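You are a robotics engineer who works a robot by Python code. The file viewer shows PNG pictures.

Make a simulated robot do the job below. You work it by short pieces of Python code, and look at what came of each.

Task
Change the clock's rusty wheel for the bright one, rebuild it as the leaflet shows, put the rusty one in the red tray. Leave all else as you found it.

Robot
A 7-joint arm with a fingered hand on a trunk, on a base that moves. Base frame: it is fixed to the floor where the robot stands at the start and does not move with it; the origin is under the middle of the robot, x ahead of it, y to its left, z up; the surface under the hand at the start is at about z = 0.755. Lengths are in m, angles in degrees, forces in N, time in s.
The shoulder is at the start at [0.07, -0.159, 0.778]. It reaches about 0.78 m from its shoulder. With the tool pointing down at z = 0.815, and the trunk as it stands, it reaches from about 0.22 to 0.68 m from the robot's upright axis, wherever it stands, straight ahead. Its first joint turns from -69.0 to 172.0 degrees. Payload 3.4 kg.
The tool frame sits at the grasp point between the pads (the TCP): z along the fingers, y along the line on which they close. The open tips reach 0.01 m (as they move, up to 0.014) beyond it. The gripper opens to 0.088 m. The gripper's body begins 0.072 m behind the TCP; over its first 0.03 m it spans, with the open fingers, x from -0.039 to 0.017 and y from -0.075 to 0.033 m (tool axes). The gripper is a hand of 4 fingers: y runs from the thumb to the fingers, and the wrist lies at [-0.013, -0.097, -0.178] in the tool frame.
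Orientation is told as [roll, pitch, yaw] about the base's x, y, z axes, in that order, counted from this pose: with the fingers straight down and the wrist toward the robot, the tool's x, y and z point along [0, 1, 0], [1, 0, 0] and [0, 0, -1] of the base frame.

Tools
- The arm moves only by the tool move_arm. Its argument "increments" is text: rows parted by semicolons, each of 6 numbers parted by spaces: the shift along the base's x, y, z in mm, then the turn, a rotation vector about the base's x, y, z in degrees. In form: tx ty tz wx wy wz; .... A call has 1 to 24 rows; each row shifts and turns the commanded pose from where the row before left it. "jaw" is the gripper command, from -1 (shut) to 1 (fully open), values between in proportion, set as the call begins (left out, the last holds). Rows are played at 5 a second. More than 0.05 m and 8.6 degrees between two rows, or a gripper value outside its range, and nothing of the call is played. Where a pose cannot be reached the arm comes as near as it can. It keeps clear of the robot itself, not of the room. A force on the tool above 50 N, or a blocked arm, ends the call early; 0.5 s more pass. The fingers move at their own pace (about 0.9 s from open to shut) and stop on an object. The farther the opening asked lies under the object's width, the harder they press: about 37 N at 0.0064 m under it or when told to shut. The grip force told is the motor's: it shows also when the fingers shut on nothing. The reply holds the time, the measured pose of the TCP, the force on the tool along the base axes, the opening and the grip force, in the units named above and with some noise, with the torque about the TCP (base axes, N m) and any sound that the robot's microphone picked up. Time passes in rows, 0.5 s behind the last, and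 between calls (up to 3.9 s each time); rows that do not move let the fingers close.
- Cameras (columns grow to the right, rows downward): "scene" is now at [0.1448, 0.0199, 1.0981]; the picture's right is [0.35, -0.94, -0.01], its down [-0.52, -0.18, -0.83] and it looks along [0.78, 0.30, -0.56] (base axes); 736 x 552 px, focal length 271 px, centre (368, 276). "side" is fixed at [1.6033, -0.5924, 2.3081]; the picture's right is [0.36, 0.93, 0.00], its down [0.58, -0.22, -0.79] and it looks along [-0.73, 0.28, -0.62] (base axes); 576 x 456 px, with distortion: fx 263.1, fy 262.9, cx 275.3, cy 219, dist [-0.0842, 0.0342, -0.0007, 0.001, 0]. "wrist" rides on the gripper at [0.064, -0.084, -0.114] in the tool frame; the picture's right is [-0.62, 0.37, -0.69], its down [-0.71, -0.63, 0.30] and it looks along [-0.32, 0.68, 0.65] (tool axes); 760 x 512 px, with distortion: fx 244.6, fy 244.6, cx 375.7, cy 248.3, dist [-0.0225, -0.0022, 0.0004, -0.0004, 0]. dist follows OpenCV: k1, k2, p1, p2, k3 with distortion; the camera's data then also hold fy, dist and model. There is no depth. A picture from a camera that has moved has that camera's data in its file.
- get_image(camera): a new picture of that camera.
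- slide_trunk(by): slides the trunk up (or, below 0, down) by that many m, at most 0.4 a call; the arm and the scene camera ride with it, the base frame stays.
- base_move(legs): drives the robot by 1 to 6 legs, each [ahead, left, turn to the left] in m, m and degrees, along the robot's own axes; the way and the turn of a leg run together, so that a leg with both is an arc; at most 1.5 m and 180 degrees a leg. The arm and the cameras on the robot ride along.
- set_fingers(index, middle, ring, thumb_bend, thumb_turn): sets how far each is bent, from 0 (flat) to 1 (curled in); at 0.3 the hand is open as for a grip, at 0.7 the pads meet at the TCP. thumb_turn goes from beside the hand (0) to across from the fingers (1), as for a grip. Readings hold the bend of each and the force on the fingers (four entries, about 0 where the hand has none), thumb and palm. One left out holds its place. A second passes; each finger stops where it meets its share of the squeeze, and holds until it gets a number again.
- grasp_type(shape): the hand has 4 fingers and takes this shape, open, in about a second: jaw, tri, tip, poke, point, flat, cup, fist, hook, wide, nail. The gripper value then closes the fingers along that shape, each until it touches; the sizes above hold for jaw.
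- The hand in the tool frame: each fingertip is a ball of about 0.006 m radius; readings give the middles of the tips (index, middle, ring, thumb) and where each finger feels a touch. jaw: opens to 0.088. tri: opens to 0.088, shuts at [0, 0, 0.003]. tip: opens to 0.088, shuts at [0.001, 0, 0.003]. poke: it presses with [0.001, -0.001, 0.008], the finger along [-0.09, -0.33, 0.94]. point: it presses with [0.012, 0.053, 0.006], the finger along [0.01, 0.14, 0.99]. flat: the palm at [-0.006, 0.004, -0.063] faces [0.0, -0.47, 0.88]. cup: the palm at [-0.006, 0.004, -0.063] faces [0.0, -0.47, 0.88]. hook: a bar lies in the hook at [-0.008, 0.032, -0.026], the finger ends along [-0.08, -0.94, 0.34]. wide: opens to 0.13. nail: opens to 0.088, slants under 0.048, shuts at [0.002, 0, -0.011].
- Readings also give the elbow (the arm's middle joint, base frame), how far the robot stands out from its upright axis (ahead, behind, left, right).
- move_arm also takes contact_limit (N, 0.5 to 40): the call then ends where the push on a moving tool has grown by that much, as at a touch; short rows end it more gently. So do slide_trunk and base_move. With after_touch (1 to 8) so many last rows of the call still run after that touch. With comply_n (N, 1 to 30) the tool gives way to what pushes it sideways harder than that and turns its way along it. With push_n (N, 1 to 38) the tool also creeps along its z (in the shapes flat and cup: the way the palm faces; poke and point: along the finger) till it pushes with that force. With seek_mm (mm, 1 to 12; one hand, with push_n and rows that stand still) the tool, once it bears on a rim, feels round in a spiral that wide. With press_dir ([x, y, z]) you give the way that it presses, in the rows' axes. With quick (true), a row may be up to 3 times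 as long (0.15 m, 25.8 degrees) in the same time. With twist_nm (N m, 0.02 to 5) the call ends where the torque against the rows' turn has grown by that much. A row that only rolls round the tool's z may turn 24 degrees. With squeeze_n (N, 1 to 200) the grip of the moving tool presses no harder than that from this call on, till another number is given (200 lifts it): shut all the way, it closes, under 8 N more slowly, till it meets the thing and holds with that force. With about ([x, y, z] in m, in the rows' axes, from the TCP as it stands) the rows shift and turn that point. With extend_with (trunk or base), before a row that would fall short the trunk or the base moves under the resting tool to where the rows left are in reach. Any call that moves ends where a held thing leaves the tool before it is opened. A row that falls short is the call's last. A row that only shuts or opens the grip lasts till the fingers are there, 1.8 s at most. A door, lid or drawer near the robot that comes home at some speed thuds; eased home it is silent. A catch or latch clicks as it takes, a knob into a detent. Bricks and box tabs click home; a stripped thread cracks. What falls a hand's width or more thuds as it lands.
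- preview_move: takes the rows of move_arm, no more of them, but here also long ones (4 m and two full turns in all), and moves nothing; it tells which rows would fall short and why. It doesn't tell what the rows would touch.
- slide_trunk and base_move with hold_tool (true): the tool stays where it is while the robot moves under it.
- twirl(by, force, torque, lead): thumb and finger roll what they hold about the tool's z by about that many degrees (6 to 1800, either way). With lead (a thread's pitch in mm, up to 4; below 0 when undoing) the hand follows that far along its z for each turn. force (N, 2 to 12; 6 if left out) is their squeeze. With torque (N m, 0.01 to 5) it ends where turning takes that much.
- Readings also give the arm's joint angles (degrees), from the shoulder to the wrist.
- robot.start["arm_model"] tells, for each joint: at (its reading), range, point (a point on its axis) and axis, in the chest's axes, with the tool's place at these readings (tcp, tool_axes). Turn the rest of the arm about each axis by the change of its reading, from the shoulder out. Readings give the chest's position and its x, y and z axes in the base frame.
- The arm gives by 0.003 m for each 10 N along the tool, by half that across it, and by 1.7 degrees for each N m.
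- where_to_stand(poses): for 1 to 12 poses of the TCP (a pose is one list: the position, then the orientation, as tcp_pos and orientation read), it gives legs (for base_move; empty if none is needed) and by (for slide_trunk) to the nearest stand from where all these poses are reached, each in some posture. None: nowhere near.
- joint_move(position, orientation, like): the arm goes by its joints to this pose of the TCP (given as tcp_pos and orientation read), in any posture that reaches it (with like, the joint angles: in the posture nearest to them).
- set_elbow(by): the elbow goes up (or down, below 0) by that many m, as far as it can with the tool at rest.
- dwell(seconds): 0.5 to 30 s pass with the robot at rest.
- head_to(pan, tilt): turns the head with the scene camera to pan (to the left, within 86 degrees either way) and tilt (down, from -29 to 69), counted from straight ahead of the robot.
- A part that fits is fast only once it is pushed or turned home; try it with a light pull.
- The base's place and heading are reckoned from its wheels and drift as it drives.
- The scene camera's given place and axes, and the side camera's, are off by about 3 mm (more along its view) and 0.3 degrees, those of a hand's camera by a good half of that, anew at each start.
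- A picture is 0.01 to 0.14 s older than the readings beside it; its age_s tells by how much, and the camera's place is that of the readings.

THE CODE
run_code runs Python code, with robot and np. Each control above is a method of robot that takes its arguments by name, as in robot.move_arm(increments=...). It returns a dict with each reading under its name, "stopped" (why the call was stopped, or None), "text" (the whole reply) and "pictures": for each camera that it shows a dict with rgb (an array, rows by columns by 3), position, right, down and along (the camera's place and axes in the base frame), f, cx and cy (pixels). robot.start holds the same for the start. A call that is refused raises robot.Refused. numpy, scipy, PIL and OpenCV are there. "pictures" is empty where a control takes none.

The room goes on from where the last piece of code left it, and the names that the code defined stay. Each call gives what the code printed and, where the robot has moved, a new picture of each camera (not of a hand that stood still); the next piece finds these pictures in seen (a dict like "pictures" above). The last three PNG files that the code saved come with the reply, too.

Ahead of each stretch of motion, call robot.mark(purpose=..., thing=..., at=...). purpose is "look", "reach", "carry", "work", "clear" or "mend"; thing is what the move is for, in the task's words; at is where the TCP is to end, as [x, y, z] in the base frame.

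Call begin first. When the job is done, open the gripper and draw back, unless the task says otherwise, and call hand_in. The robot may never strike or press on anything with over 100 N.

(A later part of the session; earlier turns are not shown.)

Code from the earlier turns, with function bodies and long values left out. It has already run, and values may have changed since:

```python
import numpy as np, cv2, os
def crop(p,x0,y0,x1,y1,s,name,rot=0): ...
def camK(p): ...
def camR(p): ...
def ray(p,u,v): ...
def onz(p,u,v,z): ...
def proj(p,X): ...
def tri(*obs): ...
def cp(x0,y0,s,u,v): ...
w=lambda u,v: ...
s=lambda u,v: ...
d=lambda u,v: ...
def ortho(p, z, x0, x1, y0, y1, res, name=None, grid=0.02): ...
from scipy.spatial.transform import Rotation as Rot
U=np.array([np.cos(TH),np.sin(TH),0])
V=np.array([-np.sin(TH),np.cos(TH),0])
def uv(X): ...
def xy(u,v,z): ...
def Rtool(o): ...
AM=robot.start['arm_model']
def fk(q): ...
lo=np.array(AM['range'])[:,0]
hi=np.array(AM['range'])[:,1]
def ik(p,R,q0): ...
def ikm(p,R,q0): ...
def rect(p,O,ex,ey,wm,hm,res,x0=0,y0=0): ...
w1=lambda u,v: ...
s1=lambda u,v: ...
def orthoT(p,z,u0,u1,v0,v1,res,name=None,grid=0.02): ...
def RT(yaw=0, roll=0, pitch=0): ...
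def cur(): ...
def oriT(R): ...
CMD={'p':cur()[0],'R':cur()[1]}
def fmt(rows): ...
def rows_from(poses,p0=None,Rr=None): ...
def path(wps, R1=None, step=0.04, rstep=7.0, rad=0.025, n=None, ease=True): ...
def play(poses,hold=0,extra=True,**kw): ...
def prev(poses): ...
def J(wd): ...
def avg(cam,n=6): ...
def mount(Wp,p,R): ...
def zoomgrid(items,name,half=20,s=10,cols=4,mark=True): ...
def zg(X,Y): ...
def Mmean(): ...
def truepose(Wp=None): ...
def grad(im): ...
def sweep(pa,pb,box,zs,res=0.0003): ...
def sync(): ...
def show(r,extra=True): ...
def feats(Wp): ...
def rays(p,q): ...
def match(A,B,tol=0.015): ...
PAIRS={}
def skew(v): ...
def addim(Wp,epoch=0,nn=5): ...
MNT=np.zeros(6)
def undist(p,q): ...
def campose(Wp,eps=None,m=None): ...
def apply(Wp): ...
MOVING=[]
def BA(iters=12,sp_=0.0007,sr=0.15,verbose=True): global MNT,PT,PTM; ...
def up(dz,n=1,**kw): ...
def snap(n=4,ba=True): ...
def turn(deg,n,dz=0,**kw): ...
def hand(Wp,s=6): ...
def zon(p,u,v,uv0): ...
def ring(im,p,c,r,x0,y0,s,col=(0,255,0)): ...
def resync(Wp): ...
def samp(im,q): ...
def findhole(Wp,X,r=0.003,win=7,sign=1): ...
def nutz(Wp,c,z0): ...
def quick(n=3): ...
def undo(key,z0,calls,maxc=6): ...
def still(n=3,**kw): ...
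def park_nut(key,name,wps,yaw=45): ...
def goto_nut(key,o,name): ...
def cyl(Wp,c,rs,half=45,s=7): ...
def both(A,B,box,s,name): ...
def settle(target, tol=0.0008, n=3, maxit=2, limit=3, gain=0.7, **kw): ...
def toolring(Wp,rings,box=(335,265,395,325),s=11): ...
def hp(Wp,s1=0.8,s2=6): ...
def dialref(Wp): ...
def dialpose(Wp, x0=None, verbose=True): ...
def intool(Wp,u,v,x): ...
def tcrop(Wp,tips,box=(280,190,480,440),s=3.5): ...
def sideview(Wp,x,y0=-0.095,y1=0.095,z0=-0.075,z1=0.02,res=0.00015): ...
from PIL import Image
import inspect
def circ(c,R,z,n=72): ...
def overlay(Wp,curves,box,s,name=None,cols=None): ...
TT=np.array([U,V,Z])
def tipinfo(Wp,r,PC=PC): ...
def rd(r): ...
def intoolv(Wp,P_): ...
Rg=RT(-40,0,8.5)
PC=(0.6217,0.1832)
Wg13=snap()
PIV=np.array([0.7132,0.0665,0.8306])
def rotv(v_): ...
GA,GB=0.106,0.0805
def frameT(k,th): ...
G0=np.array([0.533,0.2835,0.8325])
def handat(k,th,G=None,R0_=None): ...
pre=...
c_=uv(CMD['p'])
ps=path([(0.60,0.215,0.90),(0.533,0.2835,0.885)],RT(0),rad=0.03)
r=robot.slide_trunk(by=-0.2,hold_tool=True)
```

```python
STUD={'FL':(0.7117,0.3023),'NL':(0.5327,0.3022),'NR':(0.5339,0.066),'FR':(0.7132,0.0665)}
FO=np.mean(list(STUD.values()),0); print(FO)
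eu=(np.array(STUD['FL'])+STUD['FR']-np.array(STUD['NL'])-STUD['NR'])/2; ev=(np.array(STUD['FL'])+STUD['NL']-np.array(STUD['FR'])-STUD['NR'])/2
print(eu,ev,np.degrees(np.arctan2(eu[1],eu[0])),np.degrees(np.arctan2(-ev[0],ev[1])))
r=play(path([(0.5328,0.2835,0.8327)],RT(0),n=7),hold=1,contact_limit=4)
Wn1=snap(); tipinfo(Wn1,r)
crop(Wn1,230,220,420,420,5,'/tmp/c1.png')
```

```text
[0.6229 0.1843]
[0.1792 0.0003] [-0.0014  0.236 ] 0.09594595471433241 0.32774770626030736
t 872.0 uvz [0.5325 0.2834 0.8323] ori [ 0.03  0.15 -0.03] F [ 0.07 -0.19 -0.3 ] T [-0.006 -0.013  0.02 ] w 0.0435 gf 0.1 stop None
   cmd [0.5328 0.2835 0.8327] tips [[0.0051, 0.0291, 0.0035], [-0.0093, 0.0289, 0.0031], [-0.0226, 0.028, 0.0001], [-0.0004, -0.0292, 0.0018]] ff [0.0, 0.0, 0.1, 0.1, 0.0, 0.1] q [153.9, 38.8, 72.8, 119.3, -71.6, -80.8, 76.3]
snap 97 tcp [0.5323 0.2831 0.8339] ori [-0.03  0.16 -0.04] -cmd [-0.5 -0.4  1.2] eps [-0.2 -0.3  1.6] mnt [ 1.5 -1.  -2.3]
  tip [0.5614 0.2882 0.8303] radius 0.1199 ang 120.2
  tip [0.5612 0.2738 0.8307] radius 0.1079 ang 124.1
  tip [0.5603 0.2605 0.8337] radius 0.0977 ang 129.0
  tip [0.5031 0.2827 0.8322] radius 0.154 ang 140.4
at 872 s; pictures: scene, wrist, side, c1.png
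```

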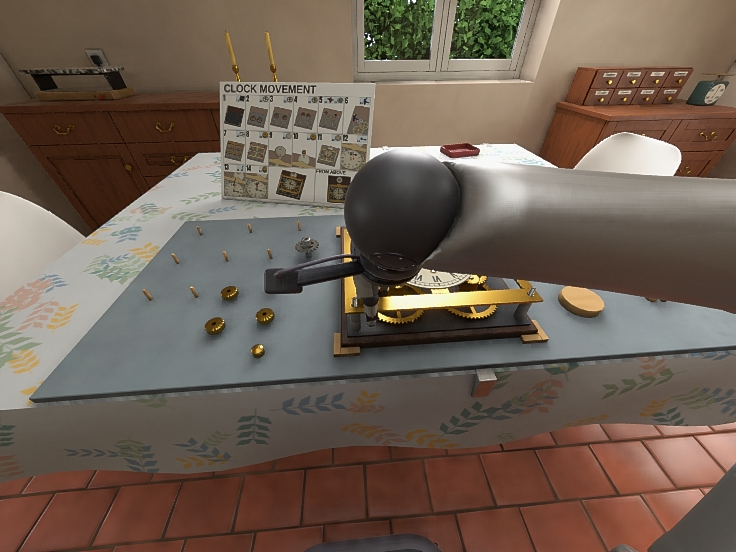

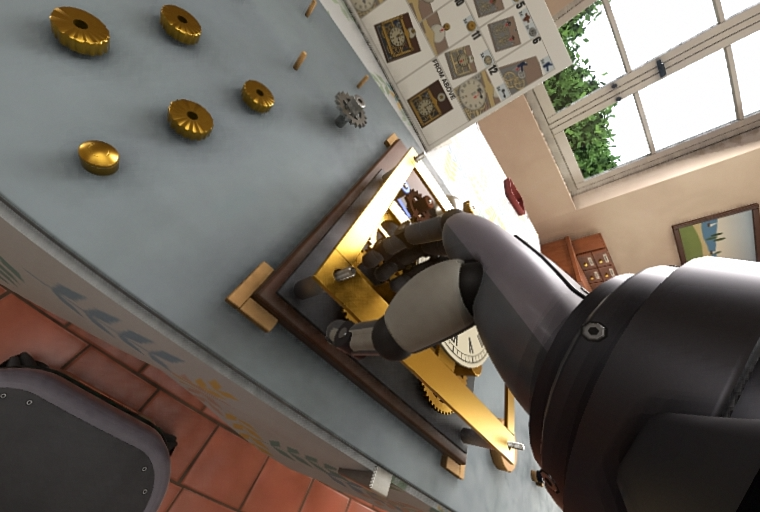

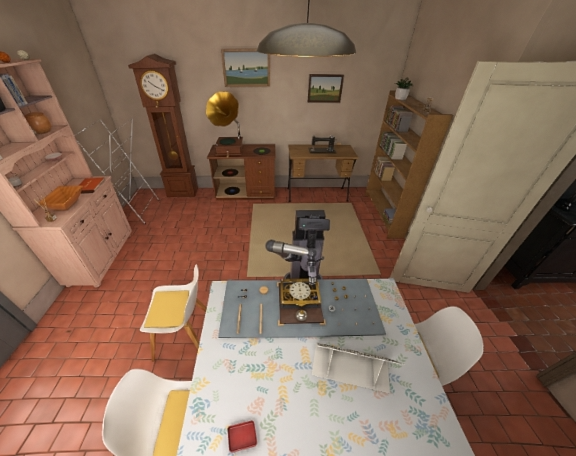

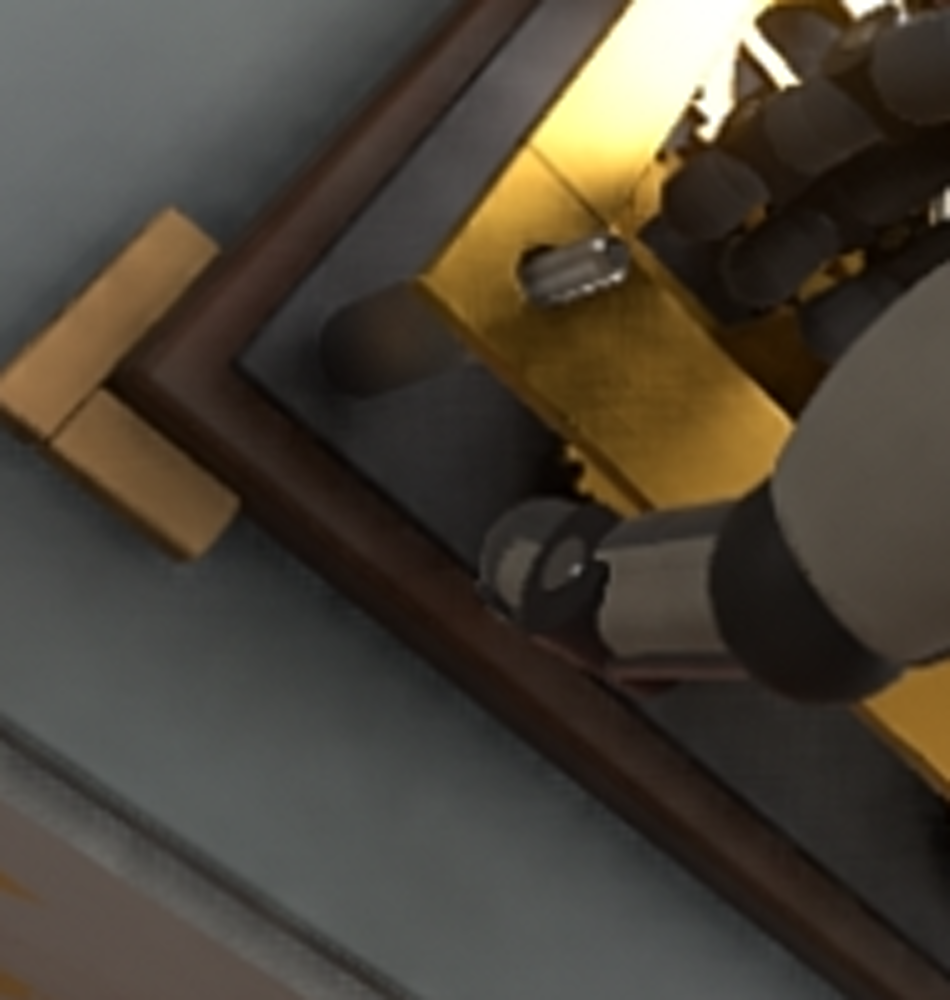

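```python
r=play(path([(0.5331,0.2838,0.8298)],RT(0),n=2),contact_limit=4,extra=False)
r=still(4,jaw=-1.0,squeeze_n=18,extra=False); rd(r)
Wn2=snap(); tipinfo(Wn2,r)
crop(Wn2,230,220,420,420,5,'/tmp/c1.png')
```

```text
t 872.9 uvz [0.5327 0.284  0.8302] ori [ 0.07  0.08 -0.04] F [0.06 0.13 0.5 ] T [-0.044  0.005  0.   ] w 0.0435 gf 0.1 stop None
t 875.4 uvz [0.5327 0.2829 0.8273] ori [ 0.09 -0.23 -0.39] F [-1.73 -1.69  0.5 ] T [ 0.038 -0.135 -0.1  ] w 0.009 gf 17.8 stop None
   > mean force: [-0.24, -0.7, -0.01]
   > touch: [[0.0103, 0.01, -0.0092], [-0.0101, 0.0111, -0.0086], -, [0.0002, -0.0141, -0.01]]
clock: 875.4 | wrist_force: [-2.2, -1.0, 0.5] | mean force: [-0.24, -0.7, -0.01] | wrist_torque: [-0.01, -0.14, -0.1] | grip_force: 17.8 | bend: [0.7, 0.72, 0.69, 0.61, 1.0] | finger forces: [12.5, 0.6, 0.2, 0.0, 15.3, 0.0] | fingertips: [[0.0085, 0.0057, 0.0025], [-0.0096, 0.0035, 0.0002], [-0.0214, 0.0075, -0.0014], [0.0009, -0.0131, 0.0002]] | touch: [[0.0103, 0.01, -0.0092], [-0.0101, 0.0111, -0.0086], -, [0.0002, -0.0141, -0.01]]
   F(toolx, horiz y, up) [-0.74  0.01 -0.01] stopped None
snap 98 tcp [0.5336 0.2808 0.8272] ori [-0.03 -0.07 -0.57] -cmd [ 0.5 -3.  -2.6] eps [ 0.9 -2.1 -0. ] mnt [ 1.5 -0.9 -2.3]
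  tip [0.5394 0.2892 0.8247] radius 0.1332 ang 128.2
  tip [0.537  0.2711 0.827 ] radius 0.1211 ang 134.4
  tip [0.5409 0.2593 0.8287] radius 0.1101 ang 137.2
  tip [0.5205 0.2818 0.827 ] radius 0.1404 ang 136.1
at 875 s; pictures: scene, wrist, side, c1.png
```

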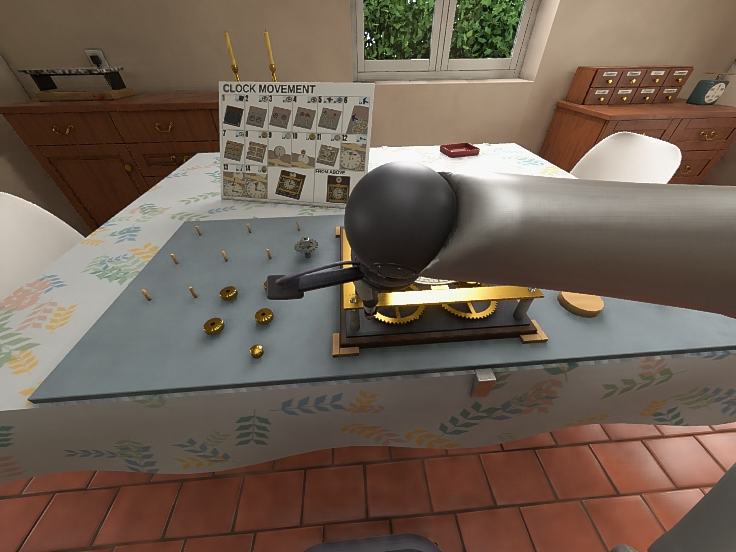

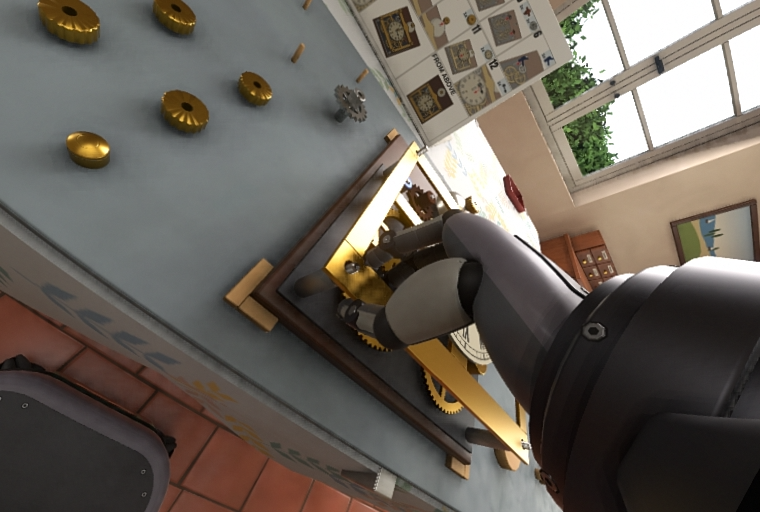

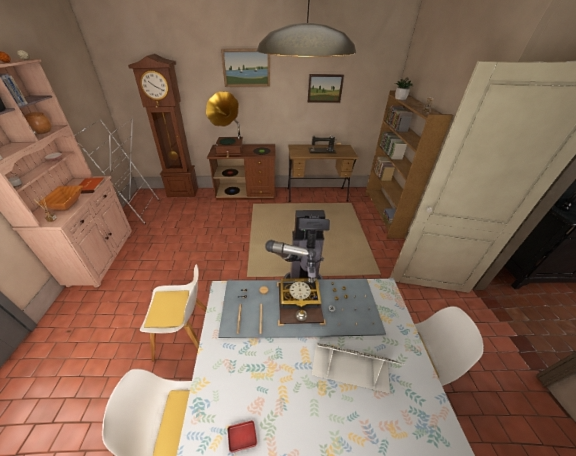

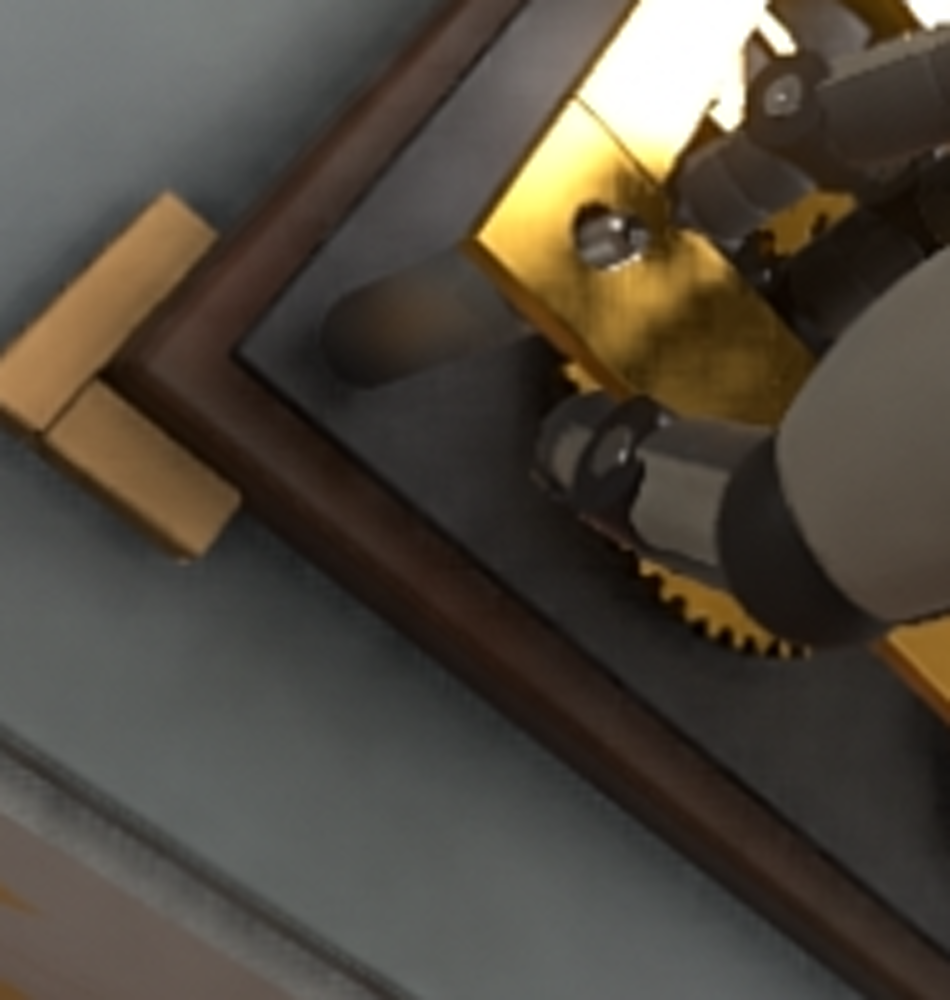

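```python
r=robot.dwell(seconds=2.0); rd(r)
Wn3=snap(); Sn3=avg('scene',10)
crop(Sn3,330,255,570,355,6,'/tmp/c1.png')
crop(Wn3,380,130,500,250,8,'/tmp/c2.png')
crop(Wn3,400,320,560,490,6,'/tmp/c3.png')
```

```text
clock: 877.4 | wrist_force: [-1.5, 0.1, 0.6] | mean force: [-1.85, -0.92, 0.08] | wrist_torque: [-0.06, -0.08, 0.06] | grip_force: 17.9 | bend: [0.71, 0.72, 0.7, 0.61, 1.0] | finger forces: [12.4, 0.1, 0.2, 0.0, 15.0, 0.0] | fingertips: [[0.0054, 0.0044, 0.0037], [-0.0084, 0.0017, 0.0], [-0.0215, 0.0068, -0.0008], [0.0016, -0.0116, 0.0005]] | touch: [[0.0057, 0.0102, -0.01], -, -, [0.0005, -0.0142, -0.0106]]
   F(toolx, horiz y, up) [-1.49 -1.43  0.08] stopped None
snap 99 tcp [0.5327 0.2837 0.8284] ori [-0.09 -0.3   0.05] -cmd [-0.4 -0.1 -1.4] eps [0.2 0.2 0.3] mnt [ 1.5 -0.9 -2.3]
at 877 s; pictures: scene, wrist, side, c1.png, c2.png, c3.png
```

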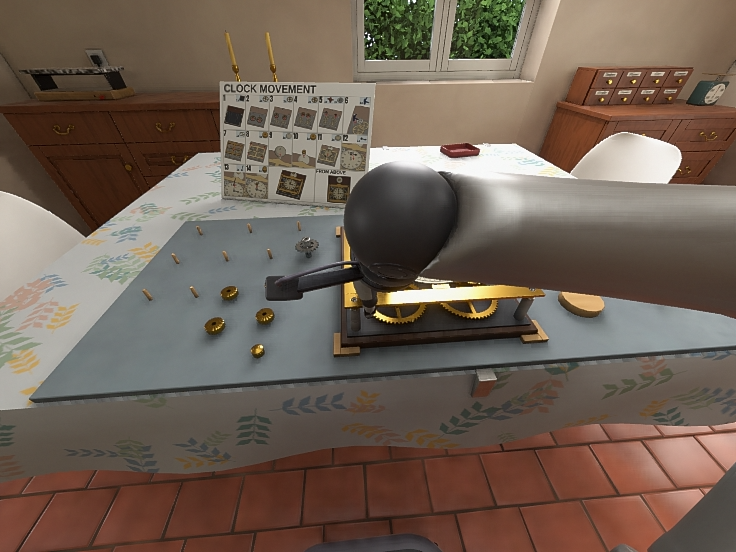

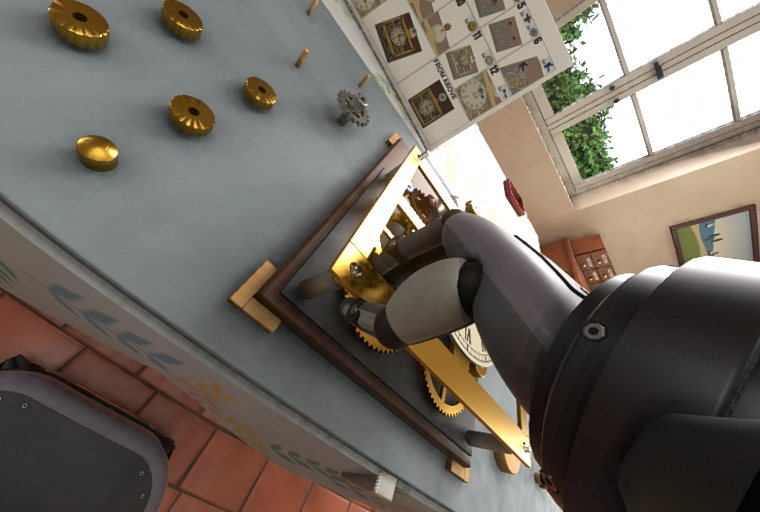

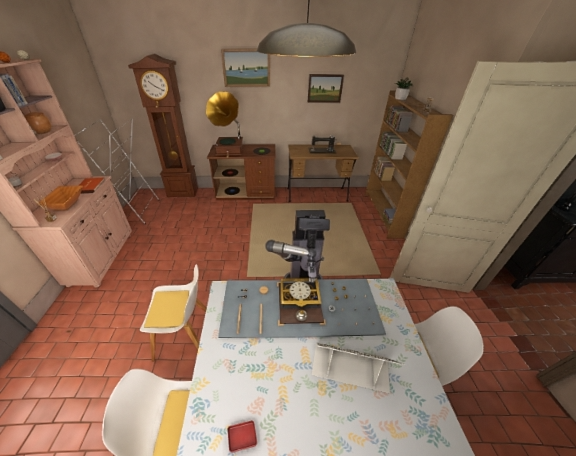

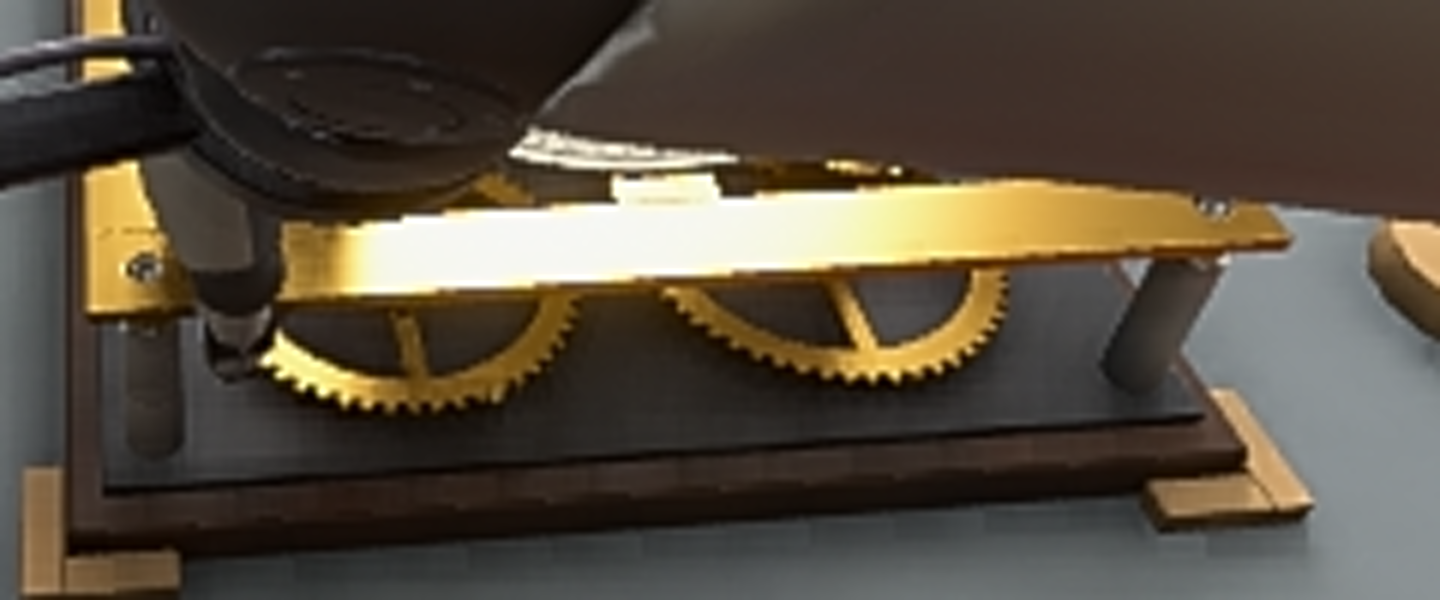

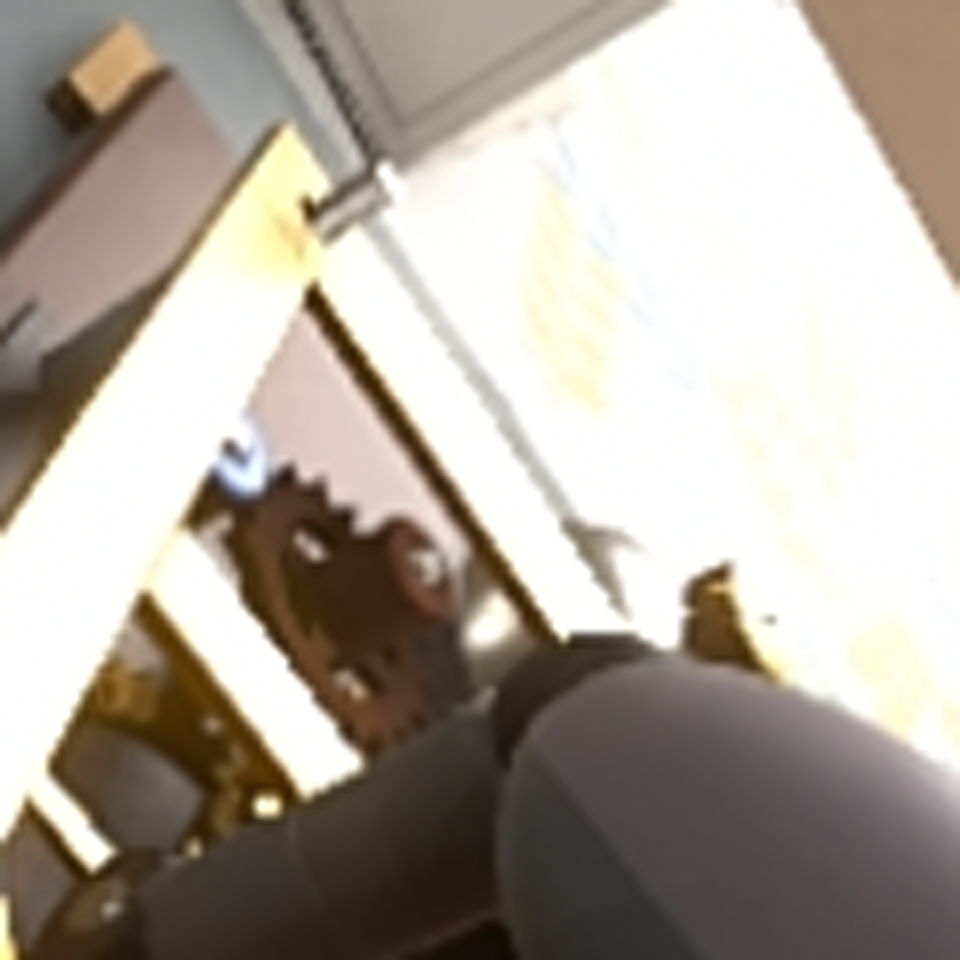

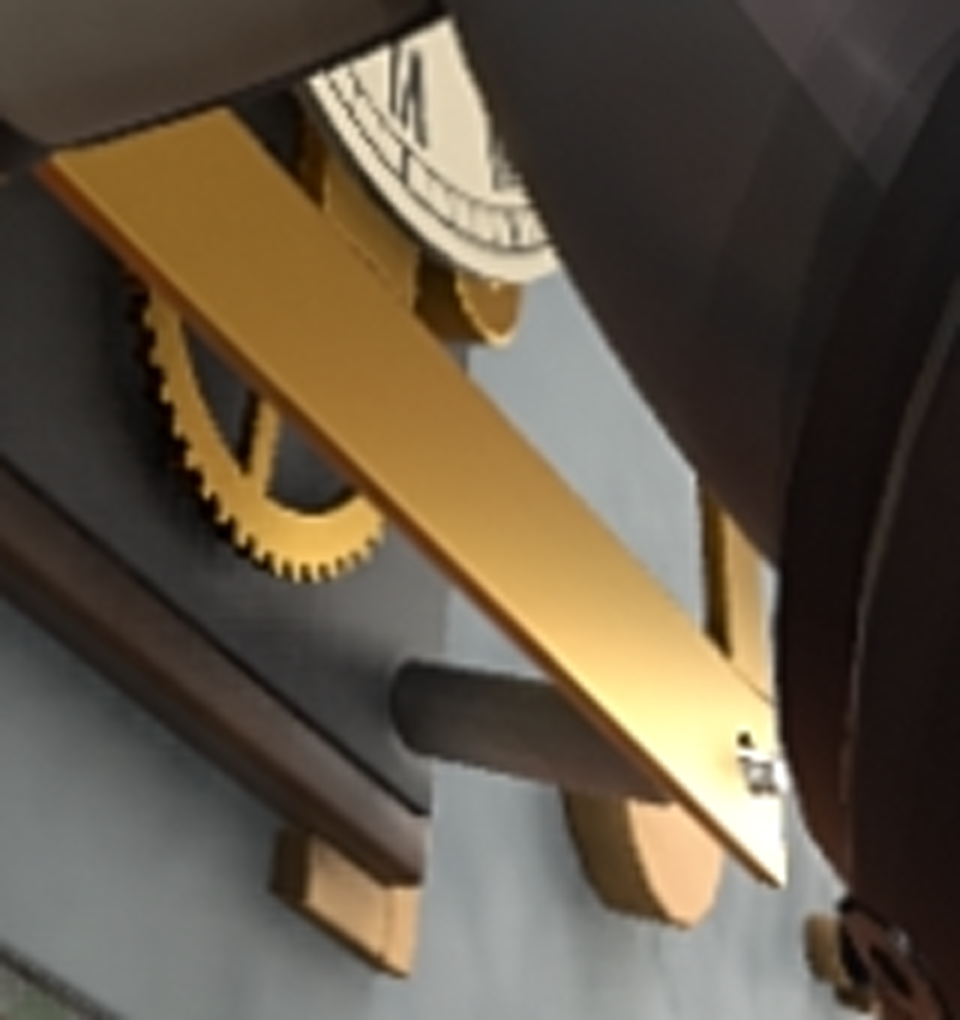

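```python
robot.mark(purpose='clear',thing="clock's frame (near bar)",at=list(xy(0.533,0.2835,0.90)))
r=still(2,jaw=J(0.036),extra=False); rd(r)
Wn4=snap()
crop(Wn4,230,220,420,420,5,'/tmp/c1.png')
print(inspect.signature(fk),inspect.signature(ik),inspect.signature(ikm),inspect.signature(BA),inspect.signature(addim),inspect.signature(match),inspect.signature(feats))
print(type(PT), len(PT), type(PTM), type(PAIRS), list(PAIRS.keys())[:3] if isinstance(PAIRS,dict) else PAIRS[:1], MOVING, MNT)
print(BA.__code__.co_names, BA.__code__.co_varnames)
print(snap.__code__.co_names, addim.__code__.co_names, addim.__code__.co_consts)
print(AM.keys() if isinstance(AM,dict) else AM, lo, hi)
```

```text
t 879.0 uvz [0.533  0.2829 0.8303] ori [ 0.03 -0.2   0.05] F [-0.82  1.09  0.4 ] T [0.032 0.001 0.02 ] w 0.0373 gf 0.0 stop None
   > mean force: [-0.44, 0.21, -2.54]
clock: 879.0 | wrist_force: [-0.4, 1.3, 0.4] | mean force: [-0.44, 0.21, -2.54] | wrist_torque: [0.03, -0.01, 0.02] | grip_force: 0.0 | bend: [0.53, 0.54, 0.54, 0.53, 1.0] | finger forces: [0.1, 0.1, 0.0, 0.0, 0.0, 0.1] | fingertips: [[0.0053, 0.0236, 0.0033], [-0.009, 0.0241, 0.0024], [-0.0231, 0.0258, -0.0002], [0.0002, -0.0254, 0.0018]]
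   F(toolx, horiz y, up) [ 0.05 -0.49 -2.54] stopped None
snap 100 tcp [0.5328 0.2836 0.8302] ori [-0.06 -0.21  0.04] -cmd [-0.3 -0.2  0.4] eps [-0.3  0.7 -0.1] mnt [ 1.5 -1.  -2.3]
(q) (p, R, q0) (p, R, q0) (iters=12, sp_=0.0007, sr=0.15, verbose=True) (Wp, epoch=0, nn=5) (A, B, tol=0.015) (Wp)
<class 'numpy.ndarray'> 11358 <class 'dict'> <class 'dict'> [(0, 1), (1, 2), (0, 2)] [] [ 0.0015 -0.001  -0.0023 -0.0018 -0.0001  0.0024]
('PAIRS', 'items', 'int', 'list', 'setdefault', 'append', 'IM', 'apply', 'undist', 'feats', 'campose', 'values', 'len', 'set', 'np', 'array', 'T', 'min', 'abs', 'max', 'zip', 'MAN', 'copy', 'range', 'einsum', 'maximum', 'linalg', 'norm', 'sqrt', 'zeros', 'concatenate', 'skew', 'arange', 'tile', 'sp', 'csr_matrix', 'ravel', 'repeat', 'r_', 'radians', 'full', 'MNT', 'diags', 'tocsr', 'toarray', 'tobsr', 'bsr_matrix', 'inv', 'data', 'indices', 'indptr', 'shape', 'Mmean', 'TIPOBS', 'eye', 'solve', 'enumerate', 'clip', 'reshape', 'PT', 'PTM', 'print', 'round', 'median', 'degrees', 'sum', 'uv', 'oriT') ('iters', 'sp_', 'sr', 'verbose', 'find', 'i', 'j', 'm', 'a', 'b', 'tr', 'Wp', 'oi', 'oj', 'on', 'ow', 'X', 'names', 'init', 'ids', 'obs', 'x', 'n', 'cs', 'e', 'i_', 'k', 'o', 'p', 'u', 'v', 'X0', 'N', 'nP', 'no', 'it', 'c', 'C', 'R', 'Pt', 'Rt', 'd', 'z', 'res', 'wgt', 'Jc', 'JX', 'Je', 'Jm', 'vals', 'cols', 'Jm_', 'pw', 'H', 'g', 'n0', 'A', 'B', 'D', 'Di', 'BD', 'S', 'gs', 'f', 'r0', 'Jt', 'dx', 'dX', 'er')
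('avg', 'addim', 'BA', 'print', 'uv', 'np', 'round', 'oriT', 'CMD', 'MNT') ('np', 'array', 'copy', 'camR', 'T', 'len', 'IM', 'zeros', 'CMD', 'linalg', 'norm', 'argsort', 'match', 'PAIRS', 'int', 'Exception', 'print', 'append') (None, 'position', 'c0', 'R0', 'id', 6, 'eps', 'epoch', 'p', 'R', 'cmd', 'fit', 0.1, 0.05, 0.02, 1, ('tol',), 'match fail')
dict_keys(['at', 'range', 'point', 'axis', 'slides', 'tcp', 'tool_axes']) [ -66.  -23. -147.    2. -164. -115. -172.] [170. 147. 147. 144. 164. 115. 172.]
at 879 s; pictures: scene, wrist, side, c1.png
```

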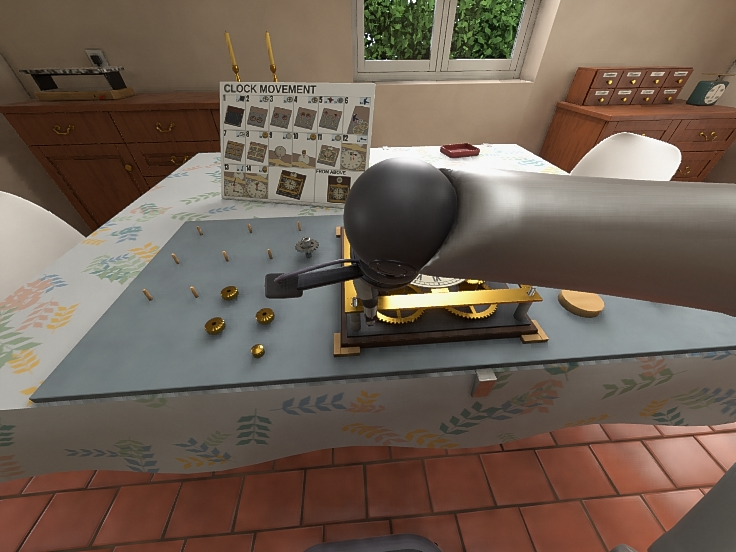

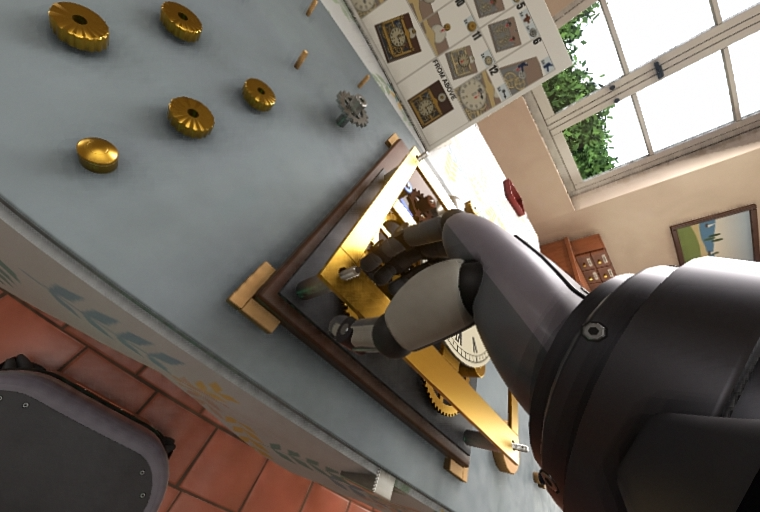

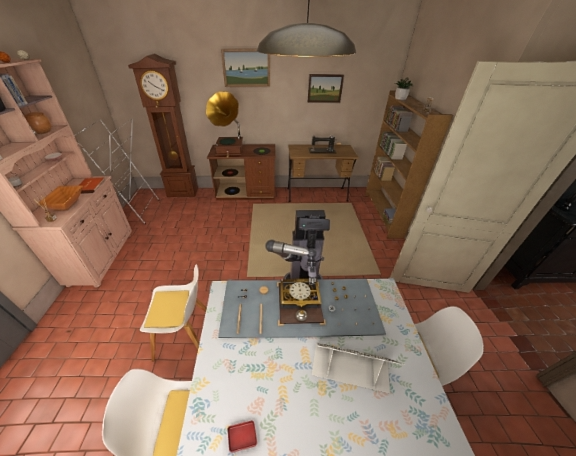

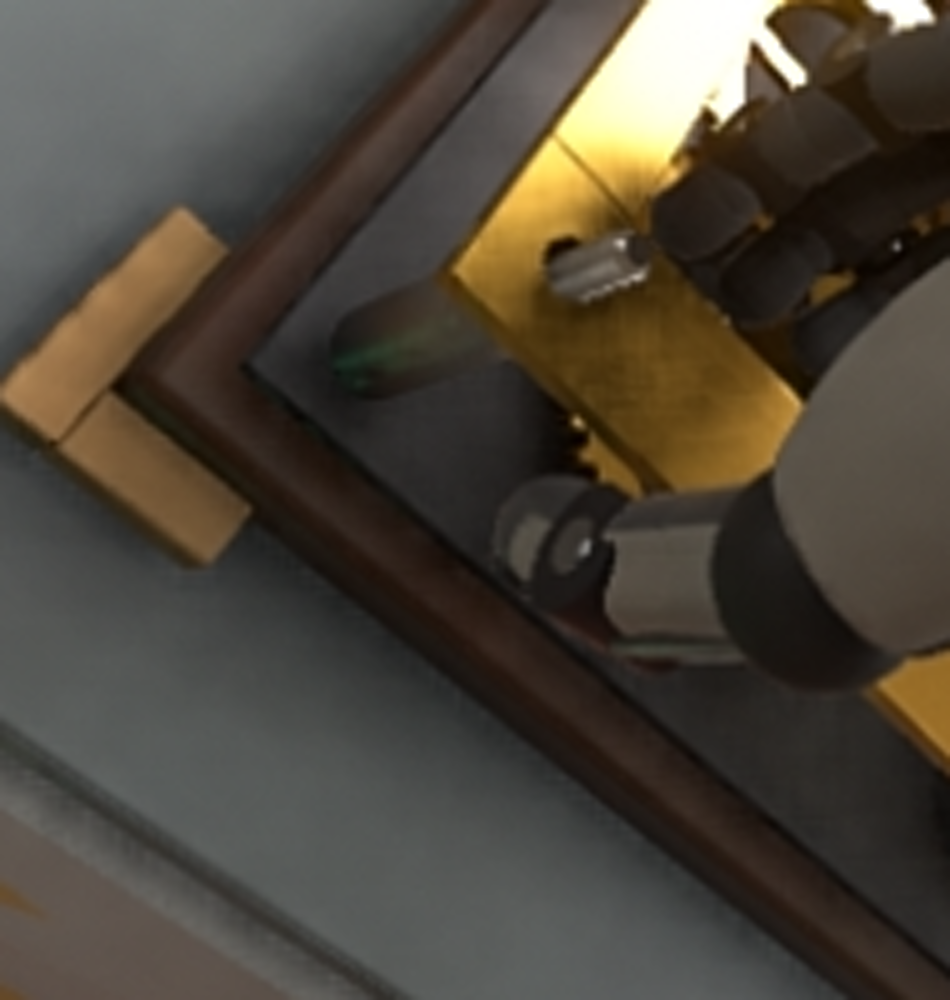

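```python
def orth(p,z,uc,vc,h,res):
    us=np.arange(uc+h,uc-h,-res); vs=np.arange(vc+h,vc-h,-res)
    A,B=np.meshgrid(us,vs,indexing='ij')
    X_=A[...,None]*U+B[...,None]*V+np.array([0,0,z])
    q=proj(p,X_.reshape(-1,3)).reshape(A.shape+(2,)).astype(np.float32)
    im=cv2.remap(np.ascontiguousarray(p['rgb']).astype(np.uint8),q[...,0],q[...,1],cv2.INTER_CUBIC)
    n=im.shape[0]
    for k in np.arange(-h,h+1e-9,0.002):
        i=int(round((h-k)/res))
        col=(255,0,0) if abs(k)<1e-6 else (0,255,255)
        if 0<=i<n:
            im[i,::4]=col; im[::4,i]=col
    return im
names=['Wg1','Wg4','Wg10','Wg13','Wf0','Wf4']
rows_=[]
for (z_,uc,vc) in [(0.860,0.6217,0.1842),(0.8373,0.6217,0.1842),(0.8346,0.7117+0.008,0.3023+0.008),(0.8385,0.587,0.184)]:
    rows_.append(np.hstack([orth(globals()[n_],z_,uc,vc,0.008,0.00006) for n_ in names]))
Image.fromarray(np.vstack(rows_)).save('/tmp/c1.png')
```

```text
at 879 s; pictures: c1.png
```

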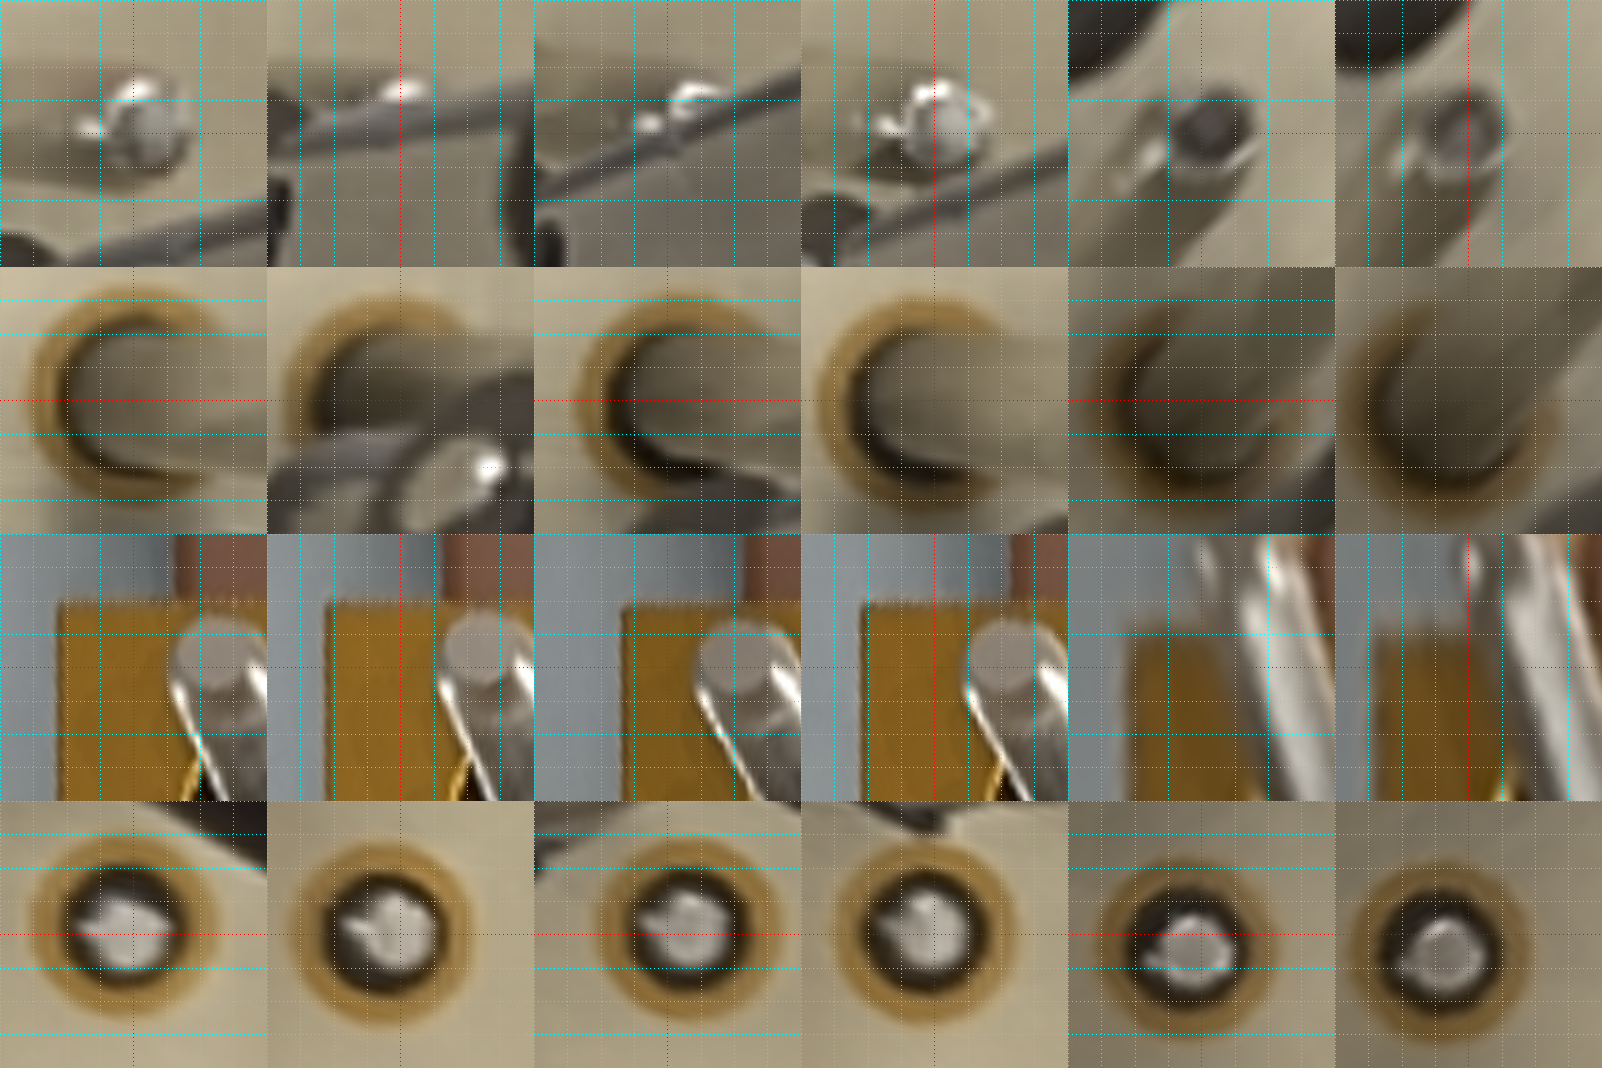

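```python
G1=np.array([0.5314,0.2825,0.8266]); RG1=RT(0,0,24)
prev([handat(0,0,G1,RG1),handat(1.1,0,G1,RG1),handat(1.1,12,G1,RG1),handat(1.1,25,G1,RG1),handat(-0.07,25,G1,RG1)])
robot.mark(purpose='reach',thing="clock's frame (near bar)",at=list(xy(*G1)))
r=play(path([tuple(G1)],RG1,n=7),hold=1,contact_limit=4,squeeze_n=9)
Wp1=snap(); tipinfo(Wp1,r)
crop(Wp1,230,200,450,420,5,'/tmp/c1.png')
```

```text
every row is in reach
fingertips at the last pose, as now bent (base frame): [[0.514, 0.026, 0.811], [0.515, 0.012, 0.811], [0.519, -0.001, 0.813], [0.47, 0.017, 0.831]]
t 880.9 uvz [0.5322 0.2819 0.8255] ori [-0.18 23.7  -0.07] F [ 0.21  0.29 -0.2 ] T [ 0.026 -0.012  0.   ] w 0.0369 gf 0.1 stop None
   cmd [0.5314 0.2825 0.8266] tips [[0.0053, 0.0236, 0.0033], [-0.009, 0.0241, 0.0024], [-0.0229, 0.0245, -0.0008], [0.0002, -0.0254, 0.0018]] ff [0.0, 0.1, 0.0, 0.0, 0.0, 0.0] q [144.9, 33.6, 72.6, 102.7, -55.5, -90.4, 64.3]
snap 101 tcp [0.532  0.2827 0.8257] ori [-0.19 23.57 -0.07] -cmd [ 0.6  0.2 -0.9] eps [-0.3  0.8  0.2] mnt [ 1.5 -1.  -2.2]
  tip [0.5523 0.288  0.8132] radius 0.1246 ang 123.9
  tip [0.5531 0.2737 0.8139] radius 0.1125 ang 127.6
  tip [0.5547 0.2598 0.8167] radius 0.1008 ang 131.7
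  tip [0.508  0.2829 0.8342] radius 0.1504 ang 139.1
at 881 s; pictures: scene, wrist, side, c1.png
```

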